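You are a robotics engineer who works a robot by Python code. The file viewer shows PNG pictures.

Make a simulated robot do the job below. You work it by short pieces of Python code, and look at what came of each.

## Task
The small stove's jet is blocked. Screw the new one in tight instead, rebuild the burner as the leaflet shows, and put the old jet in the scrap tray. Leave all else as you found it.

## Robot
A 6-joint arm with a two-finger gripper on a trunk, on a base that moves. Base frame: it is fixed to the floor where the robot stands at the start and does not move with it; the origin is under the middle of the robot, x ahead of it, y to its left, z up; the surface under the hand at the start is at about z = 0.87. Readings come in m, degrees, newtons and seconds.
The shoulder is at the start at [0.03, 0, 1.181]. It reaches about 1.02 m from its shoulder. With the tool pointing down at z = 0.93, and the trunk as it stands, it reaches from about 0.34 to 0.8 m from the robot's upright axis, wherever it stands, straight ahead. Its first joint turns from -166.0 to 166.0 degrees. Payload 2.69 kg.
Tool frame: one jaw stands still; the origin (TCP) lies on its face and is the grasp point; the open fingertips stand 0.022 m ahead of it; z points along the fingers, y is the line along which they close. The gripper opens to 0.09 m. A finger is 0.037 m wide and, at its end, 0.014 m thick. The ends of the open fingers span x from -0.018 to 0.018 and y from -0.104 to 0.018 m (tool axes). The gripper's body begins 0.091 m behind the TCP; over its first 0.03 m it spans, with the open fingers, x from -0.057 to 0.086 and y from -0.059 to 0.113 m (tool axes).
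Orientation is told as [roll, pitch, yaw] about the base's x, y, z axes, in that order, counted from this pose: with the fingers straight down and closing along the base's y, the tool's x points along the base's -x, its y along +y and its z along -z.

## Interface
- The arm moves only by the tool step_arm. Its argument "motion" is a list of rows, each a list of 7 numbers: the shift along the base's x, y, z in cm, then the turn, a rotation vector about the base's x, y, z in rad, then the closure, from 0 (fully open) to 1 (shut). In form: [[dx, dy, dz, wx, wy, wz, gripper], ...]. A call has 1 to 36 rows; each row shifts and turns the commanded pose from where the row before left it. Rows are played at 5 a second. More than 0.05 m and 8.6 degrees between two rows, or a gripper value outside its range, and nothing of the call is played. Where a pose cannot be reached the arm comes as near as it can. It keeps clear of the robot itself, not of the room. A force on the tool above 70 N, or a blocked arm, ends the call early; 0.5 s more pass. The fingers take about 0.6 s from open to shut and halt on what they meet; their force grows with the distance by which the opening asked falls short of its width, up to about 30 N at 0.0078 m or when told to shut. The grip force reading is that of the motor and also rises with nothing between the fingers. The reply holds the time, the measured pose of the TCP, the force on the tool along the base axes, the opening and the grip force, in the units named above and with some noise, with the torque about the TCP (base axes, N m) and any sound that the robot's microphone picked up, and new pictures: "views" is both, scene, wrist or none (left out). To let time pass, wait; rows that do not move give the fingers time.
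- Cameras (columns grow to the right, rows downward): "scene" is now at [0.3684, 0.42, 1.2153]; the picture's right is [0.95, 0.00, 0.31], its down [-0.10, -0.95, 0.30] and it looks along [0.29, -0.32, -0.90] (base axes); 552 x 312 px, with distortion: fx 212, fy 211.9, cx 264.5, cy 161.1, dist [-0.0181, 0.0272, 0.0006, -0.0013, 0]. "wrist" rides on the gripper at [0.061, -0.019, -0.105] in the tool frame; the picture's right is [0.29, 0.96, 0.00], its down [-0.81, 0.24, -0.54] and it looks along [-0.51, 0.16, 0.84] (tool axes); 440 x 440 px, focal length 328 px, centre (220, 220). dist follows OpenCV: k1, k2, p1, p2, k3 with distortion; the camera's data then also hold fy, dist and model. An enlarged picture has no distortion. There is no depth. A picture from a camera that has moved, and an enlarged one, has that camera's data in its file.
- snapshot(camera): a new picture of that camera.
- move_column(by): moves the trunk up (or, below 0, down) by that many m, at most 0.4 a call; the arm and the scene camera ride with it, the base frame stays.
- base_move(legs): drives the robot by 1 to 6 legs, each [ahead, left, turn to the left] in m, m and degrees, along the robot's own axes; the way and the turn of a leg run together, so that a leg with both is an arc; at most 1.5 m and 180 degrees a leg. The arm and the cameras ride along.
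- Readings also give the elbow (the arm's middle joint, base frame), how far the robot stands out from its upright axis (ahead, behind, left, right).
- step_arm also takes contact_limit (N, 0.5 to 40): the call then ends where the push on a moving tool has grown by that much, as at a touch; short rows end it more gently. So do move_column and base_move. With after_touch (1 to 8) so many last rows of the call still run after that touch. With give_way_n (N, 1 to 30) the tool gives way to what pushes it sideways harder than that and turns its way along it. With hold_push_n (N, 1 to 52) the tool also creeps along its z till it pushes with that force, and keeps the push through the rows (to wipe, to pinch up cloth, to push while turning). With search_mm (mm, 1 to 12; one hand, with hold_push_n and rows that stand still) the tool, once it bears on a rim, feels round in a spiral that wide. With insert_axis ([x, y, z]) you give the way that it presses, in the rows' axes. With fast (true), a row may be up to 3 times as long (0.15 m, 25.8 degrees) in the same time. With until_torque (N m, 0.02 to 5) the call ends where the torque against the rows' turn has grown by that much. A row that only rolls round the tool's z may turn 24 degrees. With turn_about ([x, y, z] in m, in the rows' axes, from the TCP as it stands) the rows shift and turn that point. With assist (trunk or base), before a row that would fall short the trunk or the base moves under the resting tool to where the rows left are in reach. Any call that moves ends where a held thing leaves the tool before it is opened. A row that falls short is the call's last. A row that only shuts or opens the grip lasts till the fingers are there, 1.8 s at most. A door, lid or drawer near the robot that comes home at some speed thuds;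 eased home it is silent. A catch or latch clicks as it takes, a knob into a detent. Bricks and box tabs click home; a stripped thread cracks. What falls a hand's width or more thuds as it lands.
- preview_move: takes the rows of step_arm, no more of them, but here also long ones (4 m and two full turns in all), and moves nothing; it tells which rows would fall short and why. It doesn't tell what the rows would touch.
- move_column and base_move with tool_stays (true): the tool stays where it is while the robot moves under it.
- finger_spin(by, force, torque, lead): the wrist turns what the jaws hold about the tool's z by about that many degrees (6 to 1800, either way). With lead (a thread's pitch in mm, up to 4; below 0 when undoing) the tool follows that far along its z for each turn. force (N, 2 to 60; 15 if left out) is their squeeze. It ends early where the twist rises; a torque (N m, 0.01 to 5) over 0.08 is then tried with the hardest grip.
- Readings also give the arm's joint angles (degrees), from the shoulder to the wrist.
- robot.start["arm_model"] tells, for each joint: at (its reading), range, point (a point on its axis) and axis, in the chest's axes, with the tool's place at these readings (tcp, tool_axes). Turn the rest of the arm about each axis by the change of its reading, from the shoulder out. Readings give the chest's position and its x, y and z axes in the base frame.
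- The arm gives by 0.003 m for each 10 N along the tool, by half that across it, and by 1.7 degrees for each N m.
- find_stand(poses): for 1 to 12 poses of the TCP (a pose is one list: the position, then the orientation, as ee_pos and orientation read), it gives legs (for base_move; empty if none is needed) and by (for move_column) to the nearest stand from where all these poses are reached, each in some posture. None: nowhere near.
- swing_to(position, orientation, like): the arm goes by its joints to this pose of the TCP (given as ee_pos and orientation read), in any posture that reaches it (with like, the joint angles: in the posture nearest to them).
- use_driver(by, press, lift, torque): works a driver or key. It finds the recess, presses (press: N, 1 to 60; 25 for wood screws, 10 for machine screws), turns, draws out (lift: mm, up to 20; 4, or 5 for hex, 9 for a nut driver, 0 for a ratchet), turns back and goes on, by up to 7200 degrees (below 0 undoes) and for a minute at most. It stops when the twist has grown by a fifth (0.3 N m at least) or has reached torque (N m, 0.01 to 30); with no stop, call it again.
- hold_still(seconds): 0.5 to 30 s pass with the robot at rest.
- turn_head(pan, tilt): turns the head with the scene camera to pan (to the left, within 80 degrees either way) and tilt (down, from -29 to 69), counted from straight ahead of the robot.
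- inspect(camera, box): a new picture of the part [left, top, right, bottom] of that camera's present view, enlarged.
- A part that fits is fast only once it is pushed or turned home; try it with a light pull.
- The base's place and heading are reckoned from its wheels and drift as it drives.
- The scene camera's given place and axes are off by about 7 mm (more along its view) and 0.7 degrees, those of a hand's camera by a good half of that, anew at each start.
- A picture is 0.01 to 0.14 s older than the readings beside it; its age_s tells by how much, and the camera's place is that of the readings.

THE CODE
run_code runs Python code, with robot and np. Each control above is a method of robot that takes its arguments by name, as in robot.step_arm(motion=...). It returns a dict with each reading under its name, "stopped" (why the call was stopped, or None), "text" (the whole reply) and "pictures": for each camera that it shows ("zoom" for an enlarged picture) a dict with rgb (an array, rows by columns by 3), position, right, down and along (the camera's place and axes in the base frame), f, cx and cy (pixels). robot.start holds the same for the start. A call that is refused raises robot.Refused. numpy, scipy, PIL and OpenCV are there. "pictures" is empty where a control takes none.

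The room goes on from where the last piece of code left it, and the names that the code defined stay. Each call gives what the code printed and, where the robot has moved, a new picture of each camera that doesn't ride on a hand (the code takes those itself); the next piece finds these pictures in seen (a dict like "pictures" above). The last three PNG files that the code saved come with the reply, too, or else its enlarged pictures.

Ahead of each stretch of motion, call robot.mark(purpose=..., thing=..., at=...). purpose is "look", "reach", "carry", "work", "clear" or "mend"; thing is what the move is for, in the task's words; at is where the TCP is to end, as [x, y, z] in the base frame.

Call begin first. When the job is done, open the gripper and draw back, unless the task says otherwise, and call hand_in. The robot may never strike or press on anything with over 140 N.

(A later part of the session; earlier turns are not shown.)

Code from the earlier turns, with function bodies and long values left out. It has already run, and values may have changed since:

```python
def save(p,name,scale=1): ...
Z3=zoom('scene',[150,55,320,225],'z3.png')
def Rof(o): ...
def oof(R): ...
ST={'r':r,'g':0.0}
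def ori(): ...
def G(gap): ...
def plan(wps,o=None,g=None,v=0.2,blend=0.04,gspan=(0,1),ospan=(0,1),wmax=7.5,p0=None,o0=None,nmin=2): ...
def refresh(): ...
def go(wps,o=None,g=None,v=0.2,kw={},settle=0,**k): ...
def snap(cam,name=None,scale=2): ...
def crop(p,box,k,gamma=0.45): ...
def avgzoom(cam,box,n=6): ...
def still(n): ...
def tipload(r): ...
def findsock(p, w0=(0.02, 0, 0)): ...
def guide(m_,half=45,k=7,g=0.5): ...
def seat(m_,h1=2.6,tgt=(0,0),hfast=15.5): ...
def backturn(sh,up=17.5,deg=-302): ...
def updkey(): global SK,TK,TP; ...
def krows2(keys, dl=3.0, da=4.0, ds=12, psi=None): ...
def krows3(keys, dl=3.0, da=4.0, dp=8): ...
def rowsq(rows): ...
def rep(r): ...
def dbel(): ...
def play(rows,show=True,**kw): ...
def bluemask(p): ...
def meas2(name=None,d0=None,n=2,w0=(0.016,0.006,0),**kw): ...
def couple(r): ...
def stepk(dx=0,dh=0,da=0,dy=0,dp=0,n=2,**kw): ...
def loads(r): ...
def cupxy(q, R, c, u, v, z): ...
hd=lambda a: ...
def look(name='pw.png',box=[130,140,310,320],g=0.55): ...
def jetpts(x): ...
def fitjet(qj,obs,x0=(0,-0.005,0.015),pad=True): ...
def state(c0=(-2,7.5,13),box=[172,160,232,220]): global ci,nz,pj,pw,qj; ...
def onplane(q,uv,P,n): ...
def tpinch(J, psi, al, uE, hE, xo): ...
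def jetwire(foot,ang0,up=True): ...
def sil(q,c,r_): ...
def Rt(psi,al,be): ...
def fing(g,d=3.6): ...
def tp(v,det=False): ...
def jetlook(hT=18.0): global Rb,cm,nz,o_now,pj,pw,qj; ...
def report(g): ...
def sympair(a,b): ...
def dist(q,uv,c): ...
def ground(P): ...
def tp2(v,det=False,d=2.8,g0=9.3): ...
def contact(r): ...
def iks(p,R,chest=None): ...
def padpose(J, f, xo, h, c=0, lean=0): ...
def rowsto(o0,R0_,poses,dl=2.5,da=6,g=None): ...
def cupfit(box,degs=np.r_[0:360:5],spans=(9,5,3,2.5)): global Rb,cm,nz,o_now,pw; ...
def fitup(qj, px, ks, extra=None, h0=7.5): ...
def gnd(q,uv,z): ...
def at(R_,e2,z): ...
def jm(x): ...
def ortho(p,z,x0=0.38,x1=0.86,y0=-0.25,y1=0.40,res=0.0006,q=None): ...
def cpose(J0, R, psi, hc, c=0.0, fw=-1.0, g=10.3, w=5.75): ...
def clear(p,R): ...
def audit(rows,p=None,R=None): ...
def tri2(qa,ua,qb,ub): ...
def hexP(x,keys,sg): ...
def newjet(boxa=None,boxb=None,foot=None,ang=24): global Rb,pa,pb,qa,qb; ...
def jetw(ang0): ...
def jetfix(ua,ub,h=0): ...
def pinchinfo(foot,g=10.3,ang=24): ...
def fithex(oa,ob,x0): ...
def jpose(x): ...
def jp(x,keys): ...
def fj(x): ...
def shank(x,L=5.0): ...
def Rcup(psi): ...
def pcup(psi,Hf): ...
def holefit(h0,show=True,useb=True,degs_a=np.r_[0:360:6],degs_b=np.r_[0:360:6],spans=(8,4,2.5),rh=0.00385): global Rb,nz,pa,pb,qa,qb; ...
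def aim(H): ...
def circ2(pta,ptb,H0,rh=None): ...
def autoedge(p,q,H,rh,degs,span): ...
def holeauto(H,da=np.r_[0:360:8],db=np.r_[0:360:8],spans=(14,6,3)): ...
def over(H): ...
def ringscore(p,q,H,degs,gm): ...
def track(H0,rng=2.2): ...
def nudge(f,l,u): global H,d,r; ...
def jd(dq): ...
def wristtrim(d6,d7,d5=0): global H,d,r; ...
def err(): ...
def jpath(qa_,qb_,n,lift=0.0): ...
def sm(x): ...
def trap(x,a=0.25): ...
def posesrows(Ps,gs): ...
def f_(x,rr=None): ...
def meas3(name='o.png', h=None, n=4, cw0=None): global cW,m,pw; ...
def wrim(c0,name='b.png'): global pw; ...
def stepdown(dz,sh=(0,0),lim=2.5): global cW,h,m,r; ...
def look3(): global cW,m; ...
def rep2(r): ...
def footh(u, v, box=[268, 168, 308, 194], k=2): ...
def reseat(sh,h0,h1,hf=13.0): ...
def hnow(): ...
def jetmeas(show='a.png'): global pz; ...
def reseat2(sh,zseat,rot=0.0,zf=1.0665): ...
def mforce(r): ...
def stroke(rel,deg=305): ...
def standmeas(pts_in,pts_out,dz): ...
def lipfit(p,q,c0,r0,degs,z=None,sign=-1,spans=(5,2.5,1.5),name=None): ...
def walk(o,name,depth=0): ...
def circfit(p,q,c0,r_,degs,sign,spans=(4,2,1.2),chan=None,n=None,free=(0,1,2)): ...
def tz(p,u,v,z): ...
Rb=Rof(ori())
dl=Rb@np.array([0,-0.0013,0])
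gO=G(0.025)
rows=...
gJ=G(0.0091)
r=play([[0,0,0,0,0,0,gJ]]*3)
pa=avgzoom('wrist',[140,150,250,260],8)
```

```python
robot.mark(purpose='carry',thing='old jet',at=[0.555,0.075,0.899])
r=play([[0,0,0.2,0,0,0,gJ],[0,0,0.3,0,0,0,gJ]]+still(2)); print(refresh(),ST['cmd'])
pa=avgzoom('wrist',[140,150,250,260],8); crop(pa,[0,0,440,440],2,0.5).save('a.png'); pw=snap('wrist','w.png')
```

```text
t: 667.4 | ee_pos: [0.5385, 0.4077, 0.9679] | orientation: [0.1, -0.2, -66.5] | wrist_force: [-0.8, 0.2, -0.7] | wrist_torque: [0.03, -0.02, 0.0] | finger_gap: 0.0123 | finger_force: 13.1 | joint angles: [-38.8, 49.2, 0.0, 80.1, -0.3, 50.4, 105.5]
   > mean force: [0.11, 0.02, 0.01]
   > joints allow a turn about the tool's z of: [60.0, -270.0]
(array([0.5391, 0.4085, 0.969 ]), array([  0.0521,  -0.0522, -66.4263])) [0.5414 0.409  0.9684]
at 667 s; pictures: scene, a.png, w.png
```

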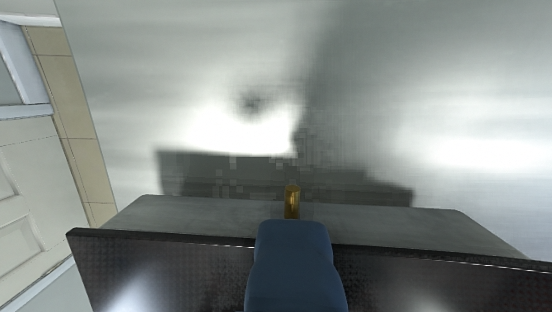

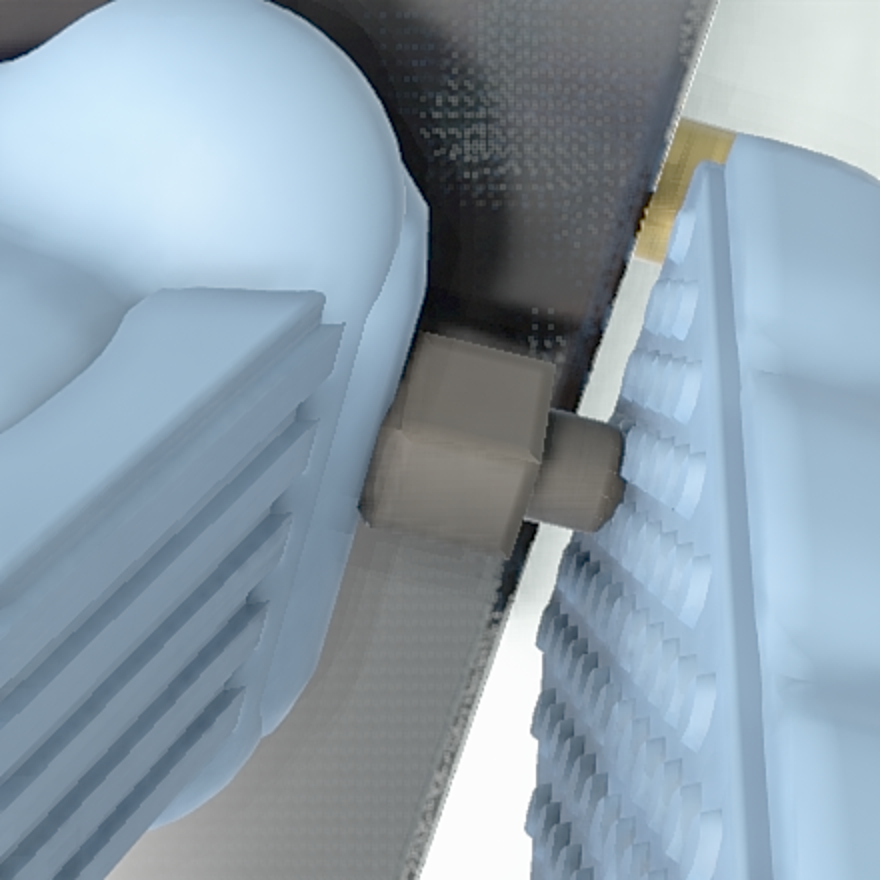

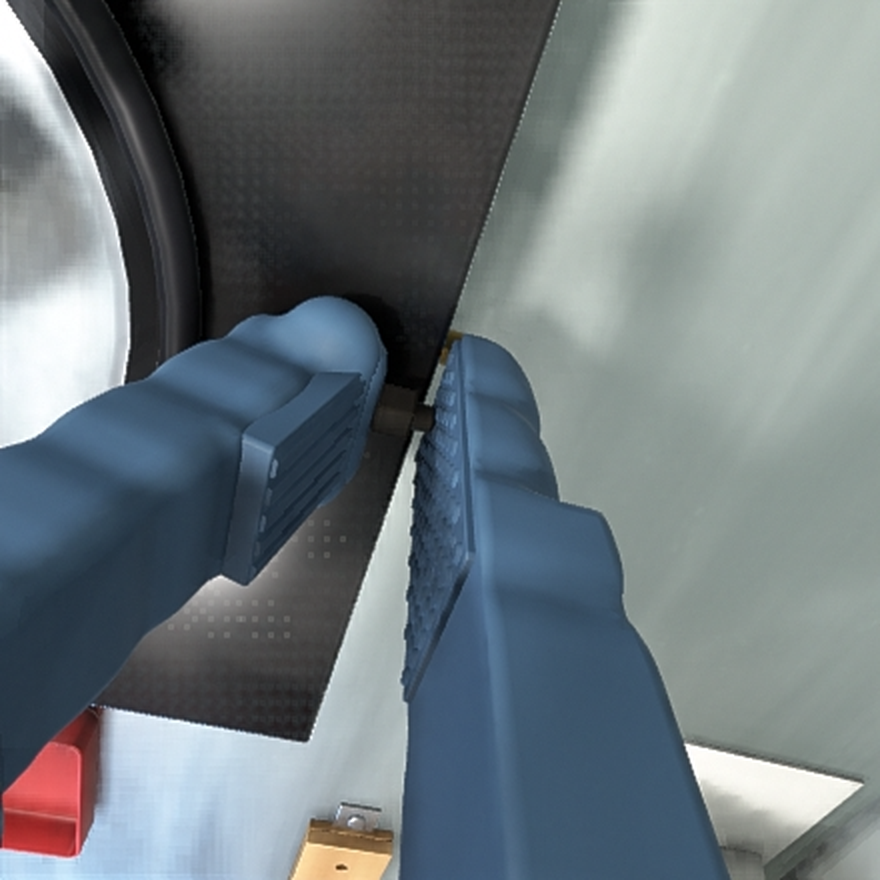

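```python
c0=ST['cmd'].copy(); hov=np.array([0.554,0.072,0.930])
rows=plan([c0+[0.002,0.001,0.062],np.r_[hov[:2]+[0.006,0.03],1.03],hov],None,None,v=0.17,blend=0.035,p0=c0,o0=oof(ST['cmdR']))
audit(rows)
r=play(rows+still(1)); print(refresh(),ST['cmd'])
pw=snap('wrist','w.png'); pS=snap('scene','s.png')
```

```text
stove   -3   15   42   49   49   49   49   51   67   91  119  140  138  121  113  110
     cup   66   67   71   65   62   76   99  128  158  188  209  220  213  208  206  206
   crown  169  170  172  177  187  201  212  225  242  261  283  297  295  294  294  295
    tray  254  259  260  235  207  180  157  137  123  116  115  101   70   42   24   15
     key  310  315  315  290  260  230  202  173  145  121  100   76   47   31   31   32
 leaflet  137  137  127   97   66   39   32   43   55   67   79   90   97  102  106  107
 counter   85  104  131  138  138  138  138  138  138  138  137  123   92   64   46   37
t: 671.7 | ee_pos: [0.5533, 0.0704, 0.9305] | orientation: [0.1, -0.2, -66.5] | wrist_force: [-0.8, -0.6, -0.9] | wrist_torque: [-0.02, 0.0, 0.01] | finger_gap: 0.0123 | finger_force: 13.4 | joint angles: [-7.7, 40.0, 0.0, 107.9, -0.3, 31.8, 74.4]
   > joints allow a turn about the tool's z of: [90.0, -240.0]
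(array([0.5519, 0.0708, 0.931 ]), array([  0.0324,  -0.1848, -66.4857])) [0.554 0.072 0.93 ]
at 672 s; pictures: scene, w.png, s.png
```

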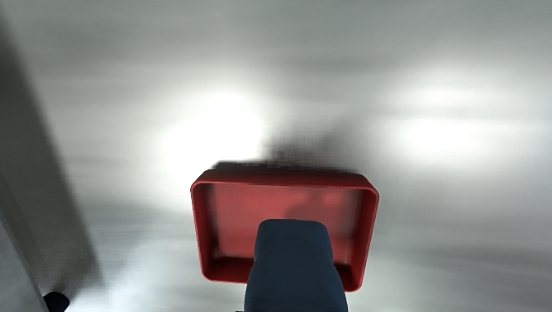

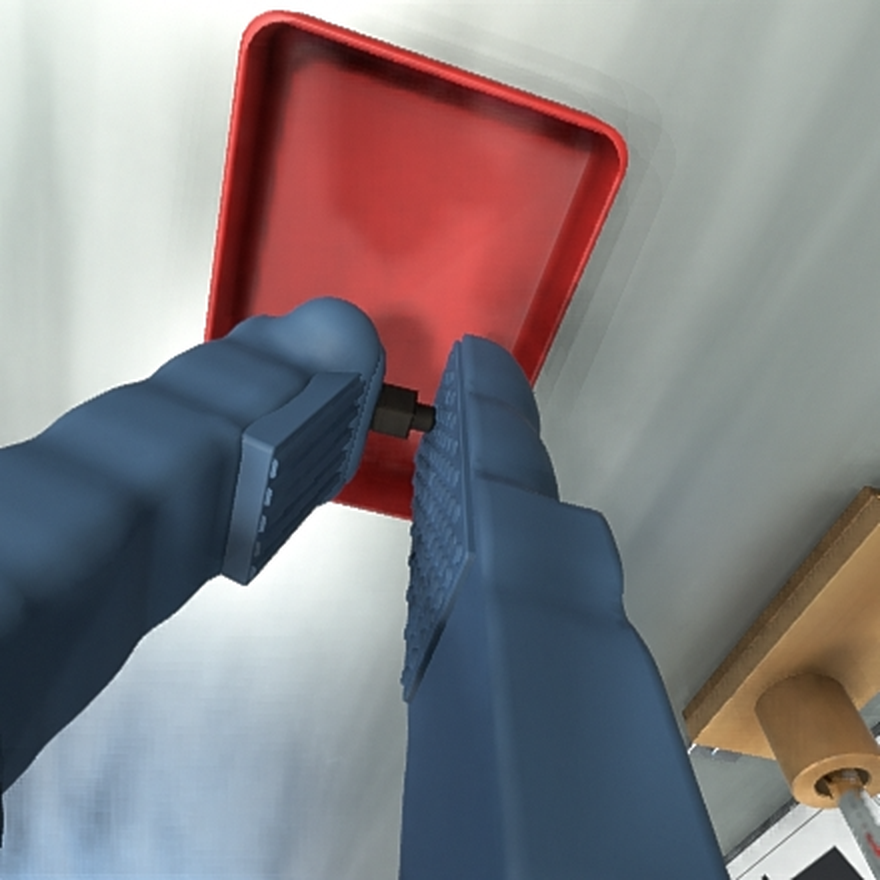

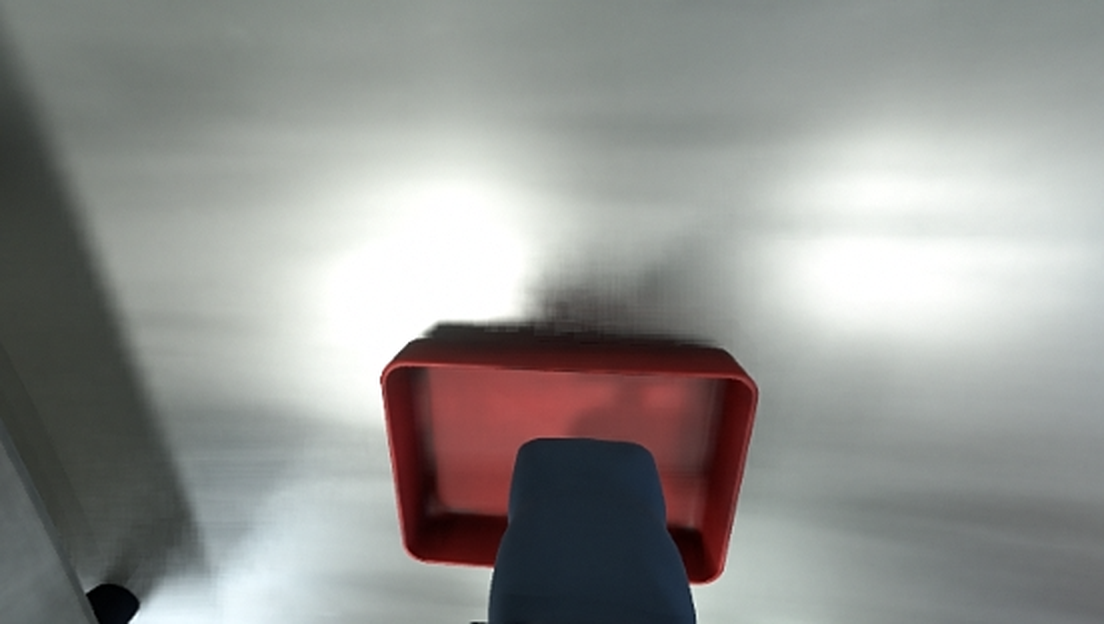

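```python
print([tz(pw,u,v,36)[:2].round(0) for u,v in ((222,250),(585,265),(440,75),(370,505))])
r=play([[0,0,-0.45,0,0,0,gJ]]*6+[[0,0,-0.3,0,0,0,gJ]],contact_limit=2.5); print(refresh(),ST['cmd'])
pw=snap('wrist','w.png'); pS=snap('scene','s.png')
```

```text
[array([ 12., -53.]), array([33., 26.]), array([ 59., -16.]), array([-47.,  -5.])]
t: 673.6 | ee_pos: [0.5531, 0.0715, 0.8993] | orientation: [0.1, -0.2, -66.5] | wrist_force: [0.6, -0.5, -0.8] | wrist_torque: [-0.01, 0.0, 0.02] | finger_gap: 0.0123 | finger_force: 12.7 | joint angles: [-7.9, 43.3, 0.0, 107.8, -0.3, 28.5, 74.6]
   > joints allow a turn about the tool's z of: [100.0, -240.0]
(array([0.553 , 0.0724, 0.9001]), array([  0.1254,  -0.1393, -66.3835])) [0.554 0.072 0.9  ]
at 674 s; pictures: scene, w.png, s.png
```

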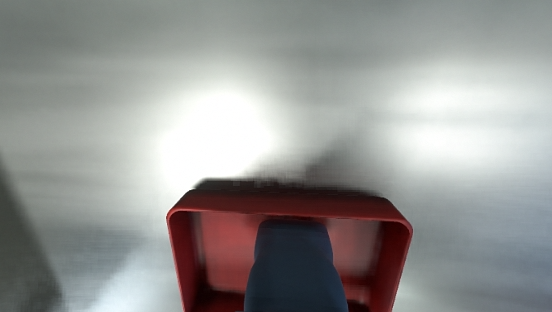

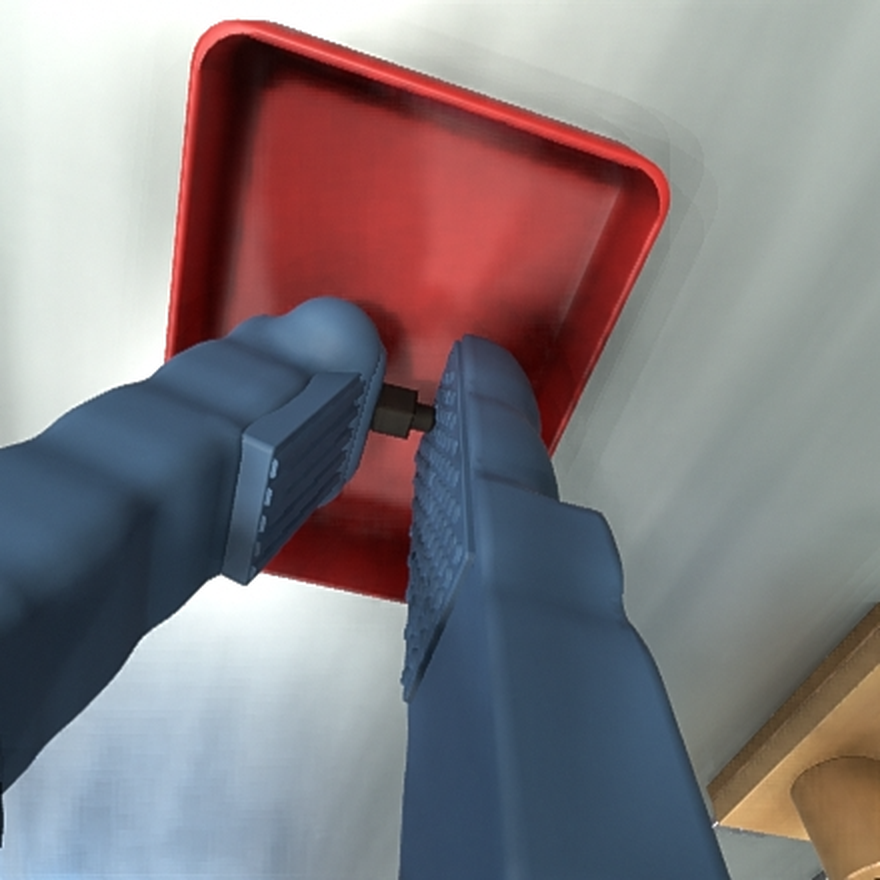

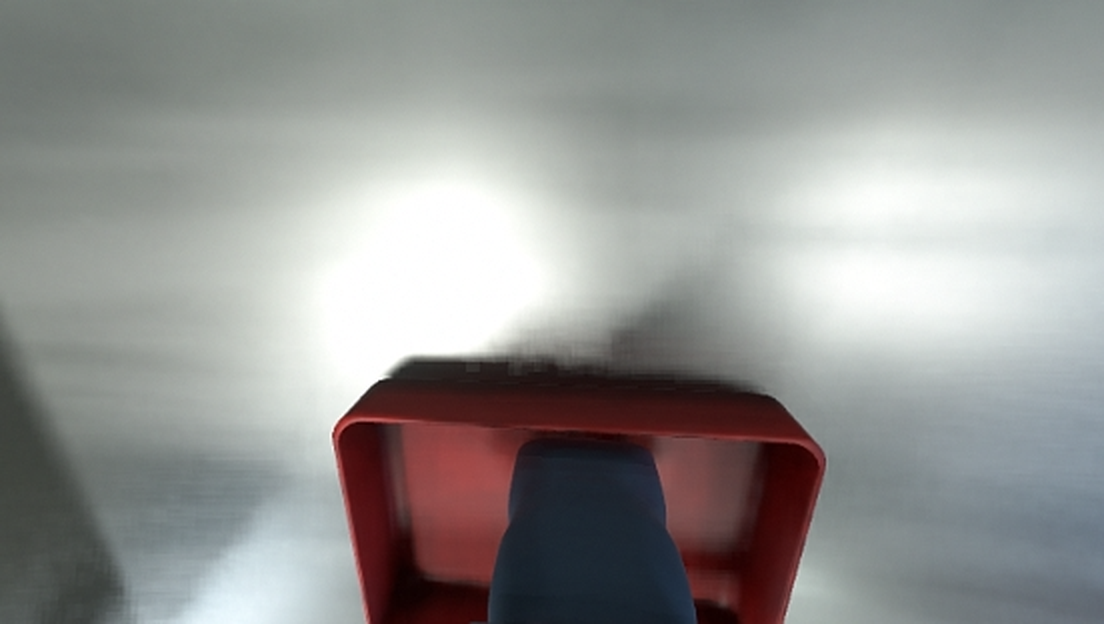

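```python
robot.mark(purpose='clear',thing='old jet',at=[0.47,0.18,1.15])
r=play([[0,0,0,0,0,0,G(0.020)]]*2)
pw=snap('wrist','w.png')
```

```text
t: 674.6 | ee_pos: [0.5532, 0.0715, 0.8995] | orientation: [-0.1, -0.2, -66.5] | wrist_force: [-0.5, 0.6, 2.3] | wrist_torque: [-0.03, 0.03, 0.0] | finger_gap: 0.0194 | finger_force: 0.1 | joint angles: [-7.9, 43.4, 0.0, 107.6, -0.4, 28.8, 74.7]
   > mean force: [0.03, -0.04, 1.12]
   > joints allow a turn about the tool's z of: [100.0, -240.0]
at 675 s; pictures: scene, w.png
```

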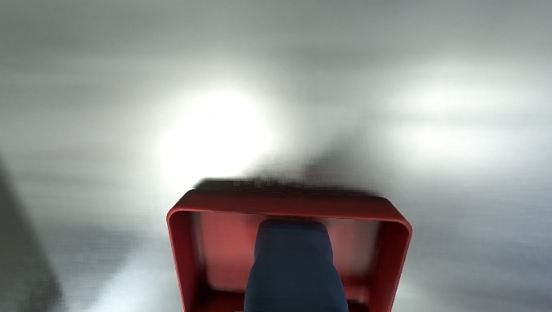

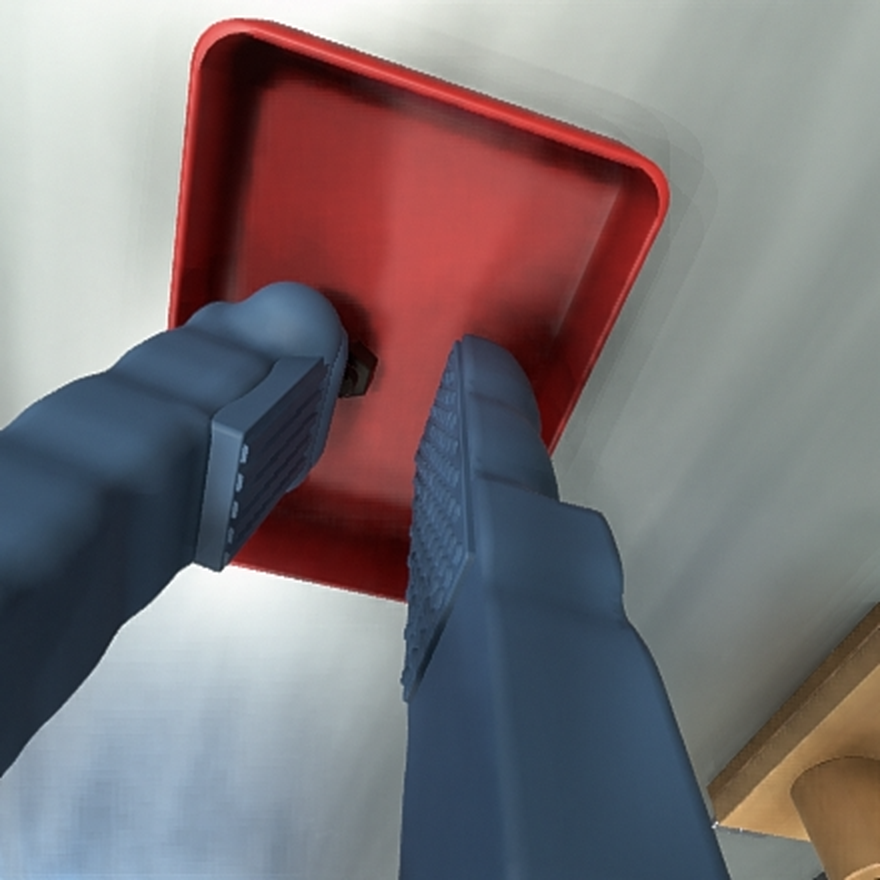

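```python
c0=ST['cmd'].copy()
r=go([c0+[0,0,0.17],[0.49,0.17,1.16]],None,0.0,v=0.18,blend=0.06,gspan=(0.3,0.9),settle=1)
pw=snap('wrist','w.png'); pS=snap('scene','s.png')
```

```text
t: 677.3 | ee_pos: [0.4884, 0.169, 1.1618] | orientation: [-0.1, 0.1, -66.6] | wrist_force: [-0.4, -0.4, -0.2] | wrist_torque: [0.0, 0.01, 0.01] | finger_gap: 0.0898 | finger_force: 0.1 | joint angles: [-20.3, 15.3, 0.0, 106.0, 0.0, 58.7, 86.8]
   > joints allow a turn about the tool's z of: [80.0, -260.0]
  cmd [0.49 0.17 1.16] cam pose [0.4877 0.1697 1.1623] [ -0.1615   0.045  -66.5374]
at 677 s; pictures: scene, w.png, s.png
```

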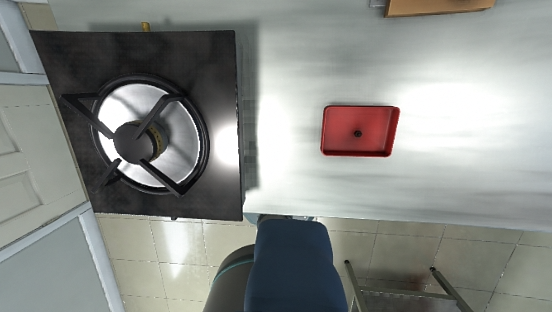

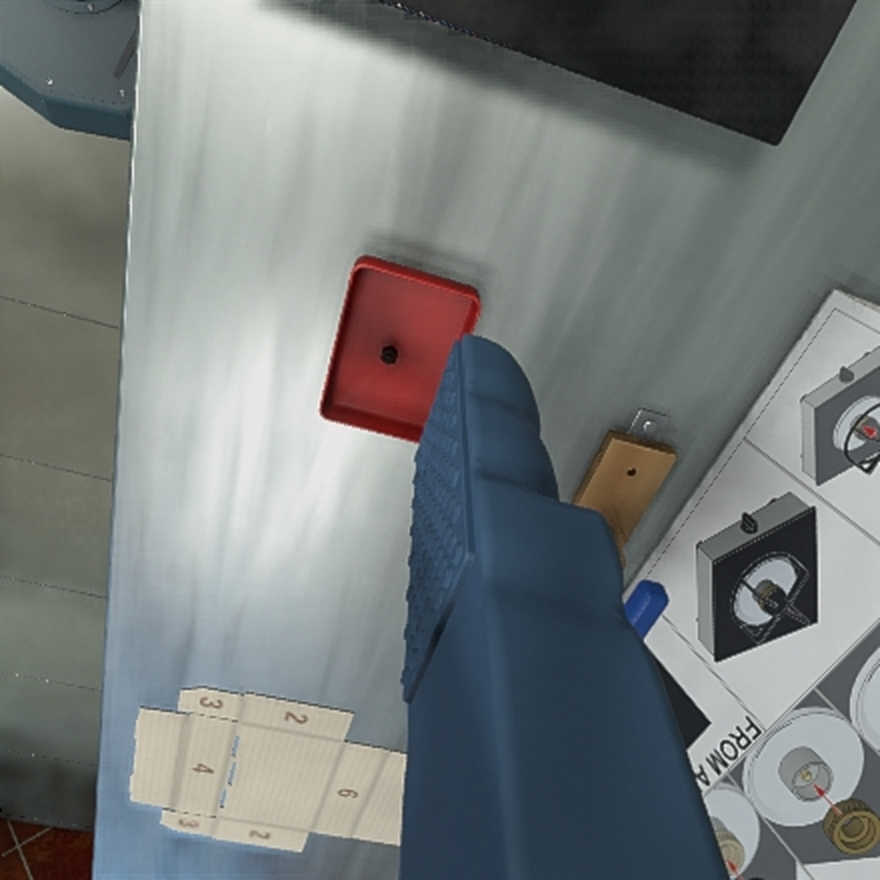

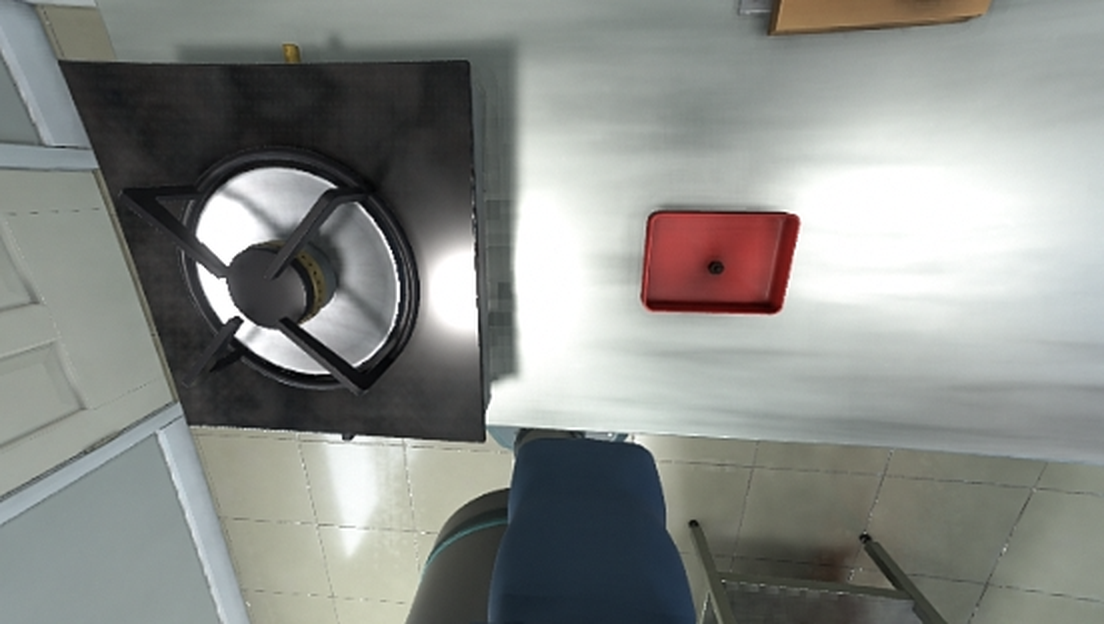

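```python
pb=avgzoom('scene',[40,60,230,210],4); crop(pb,[0,0,pb['rgb'].shape[1],pb['rgb'].shape[0]],2,0.7).save('a.png')
pa=avgzoom('wrist',[150,115,250,225],4); crop(pa,[0,0,pa['rgb'].shape[1],pa['rgb'].shape[0]],2,0.7).save('b.png')
save(Z3,'c.png',2)
```

```text
at 677 s; pictures: a.png, b.png, c.png
```

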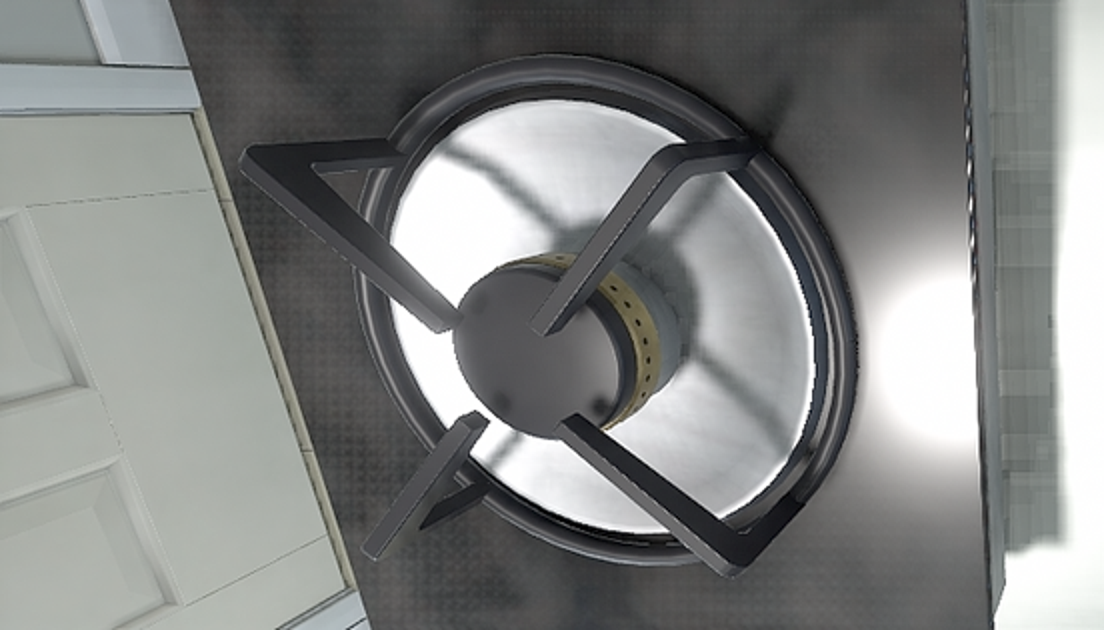

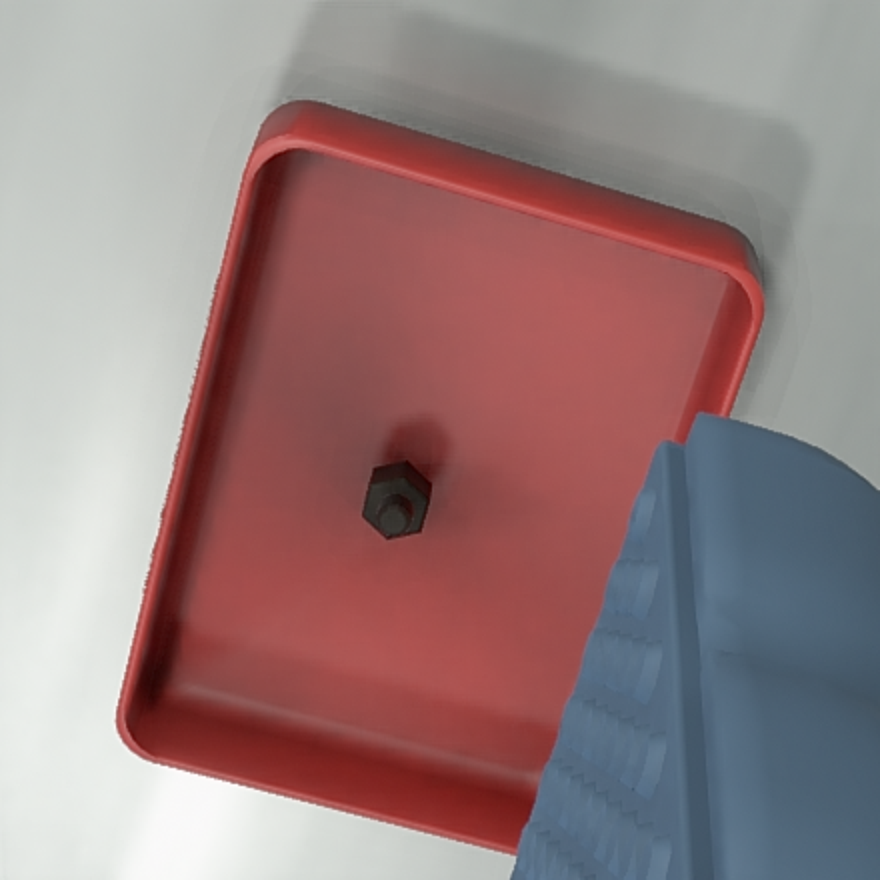

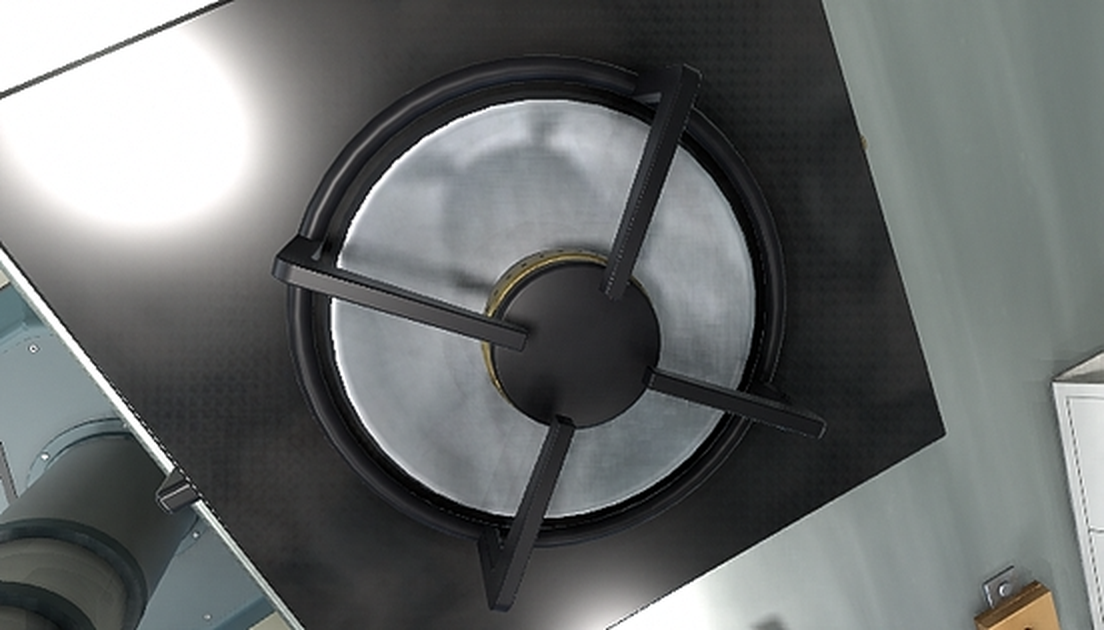

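Request:
hand_in()

```text
Handed in.
```

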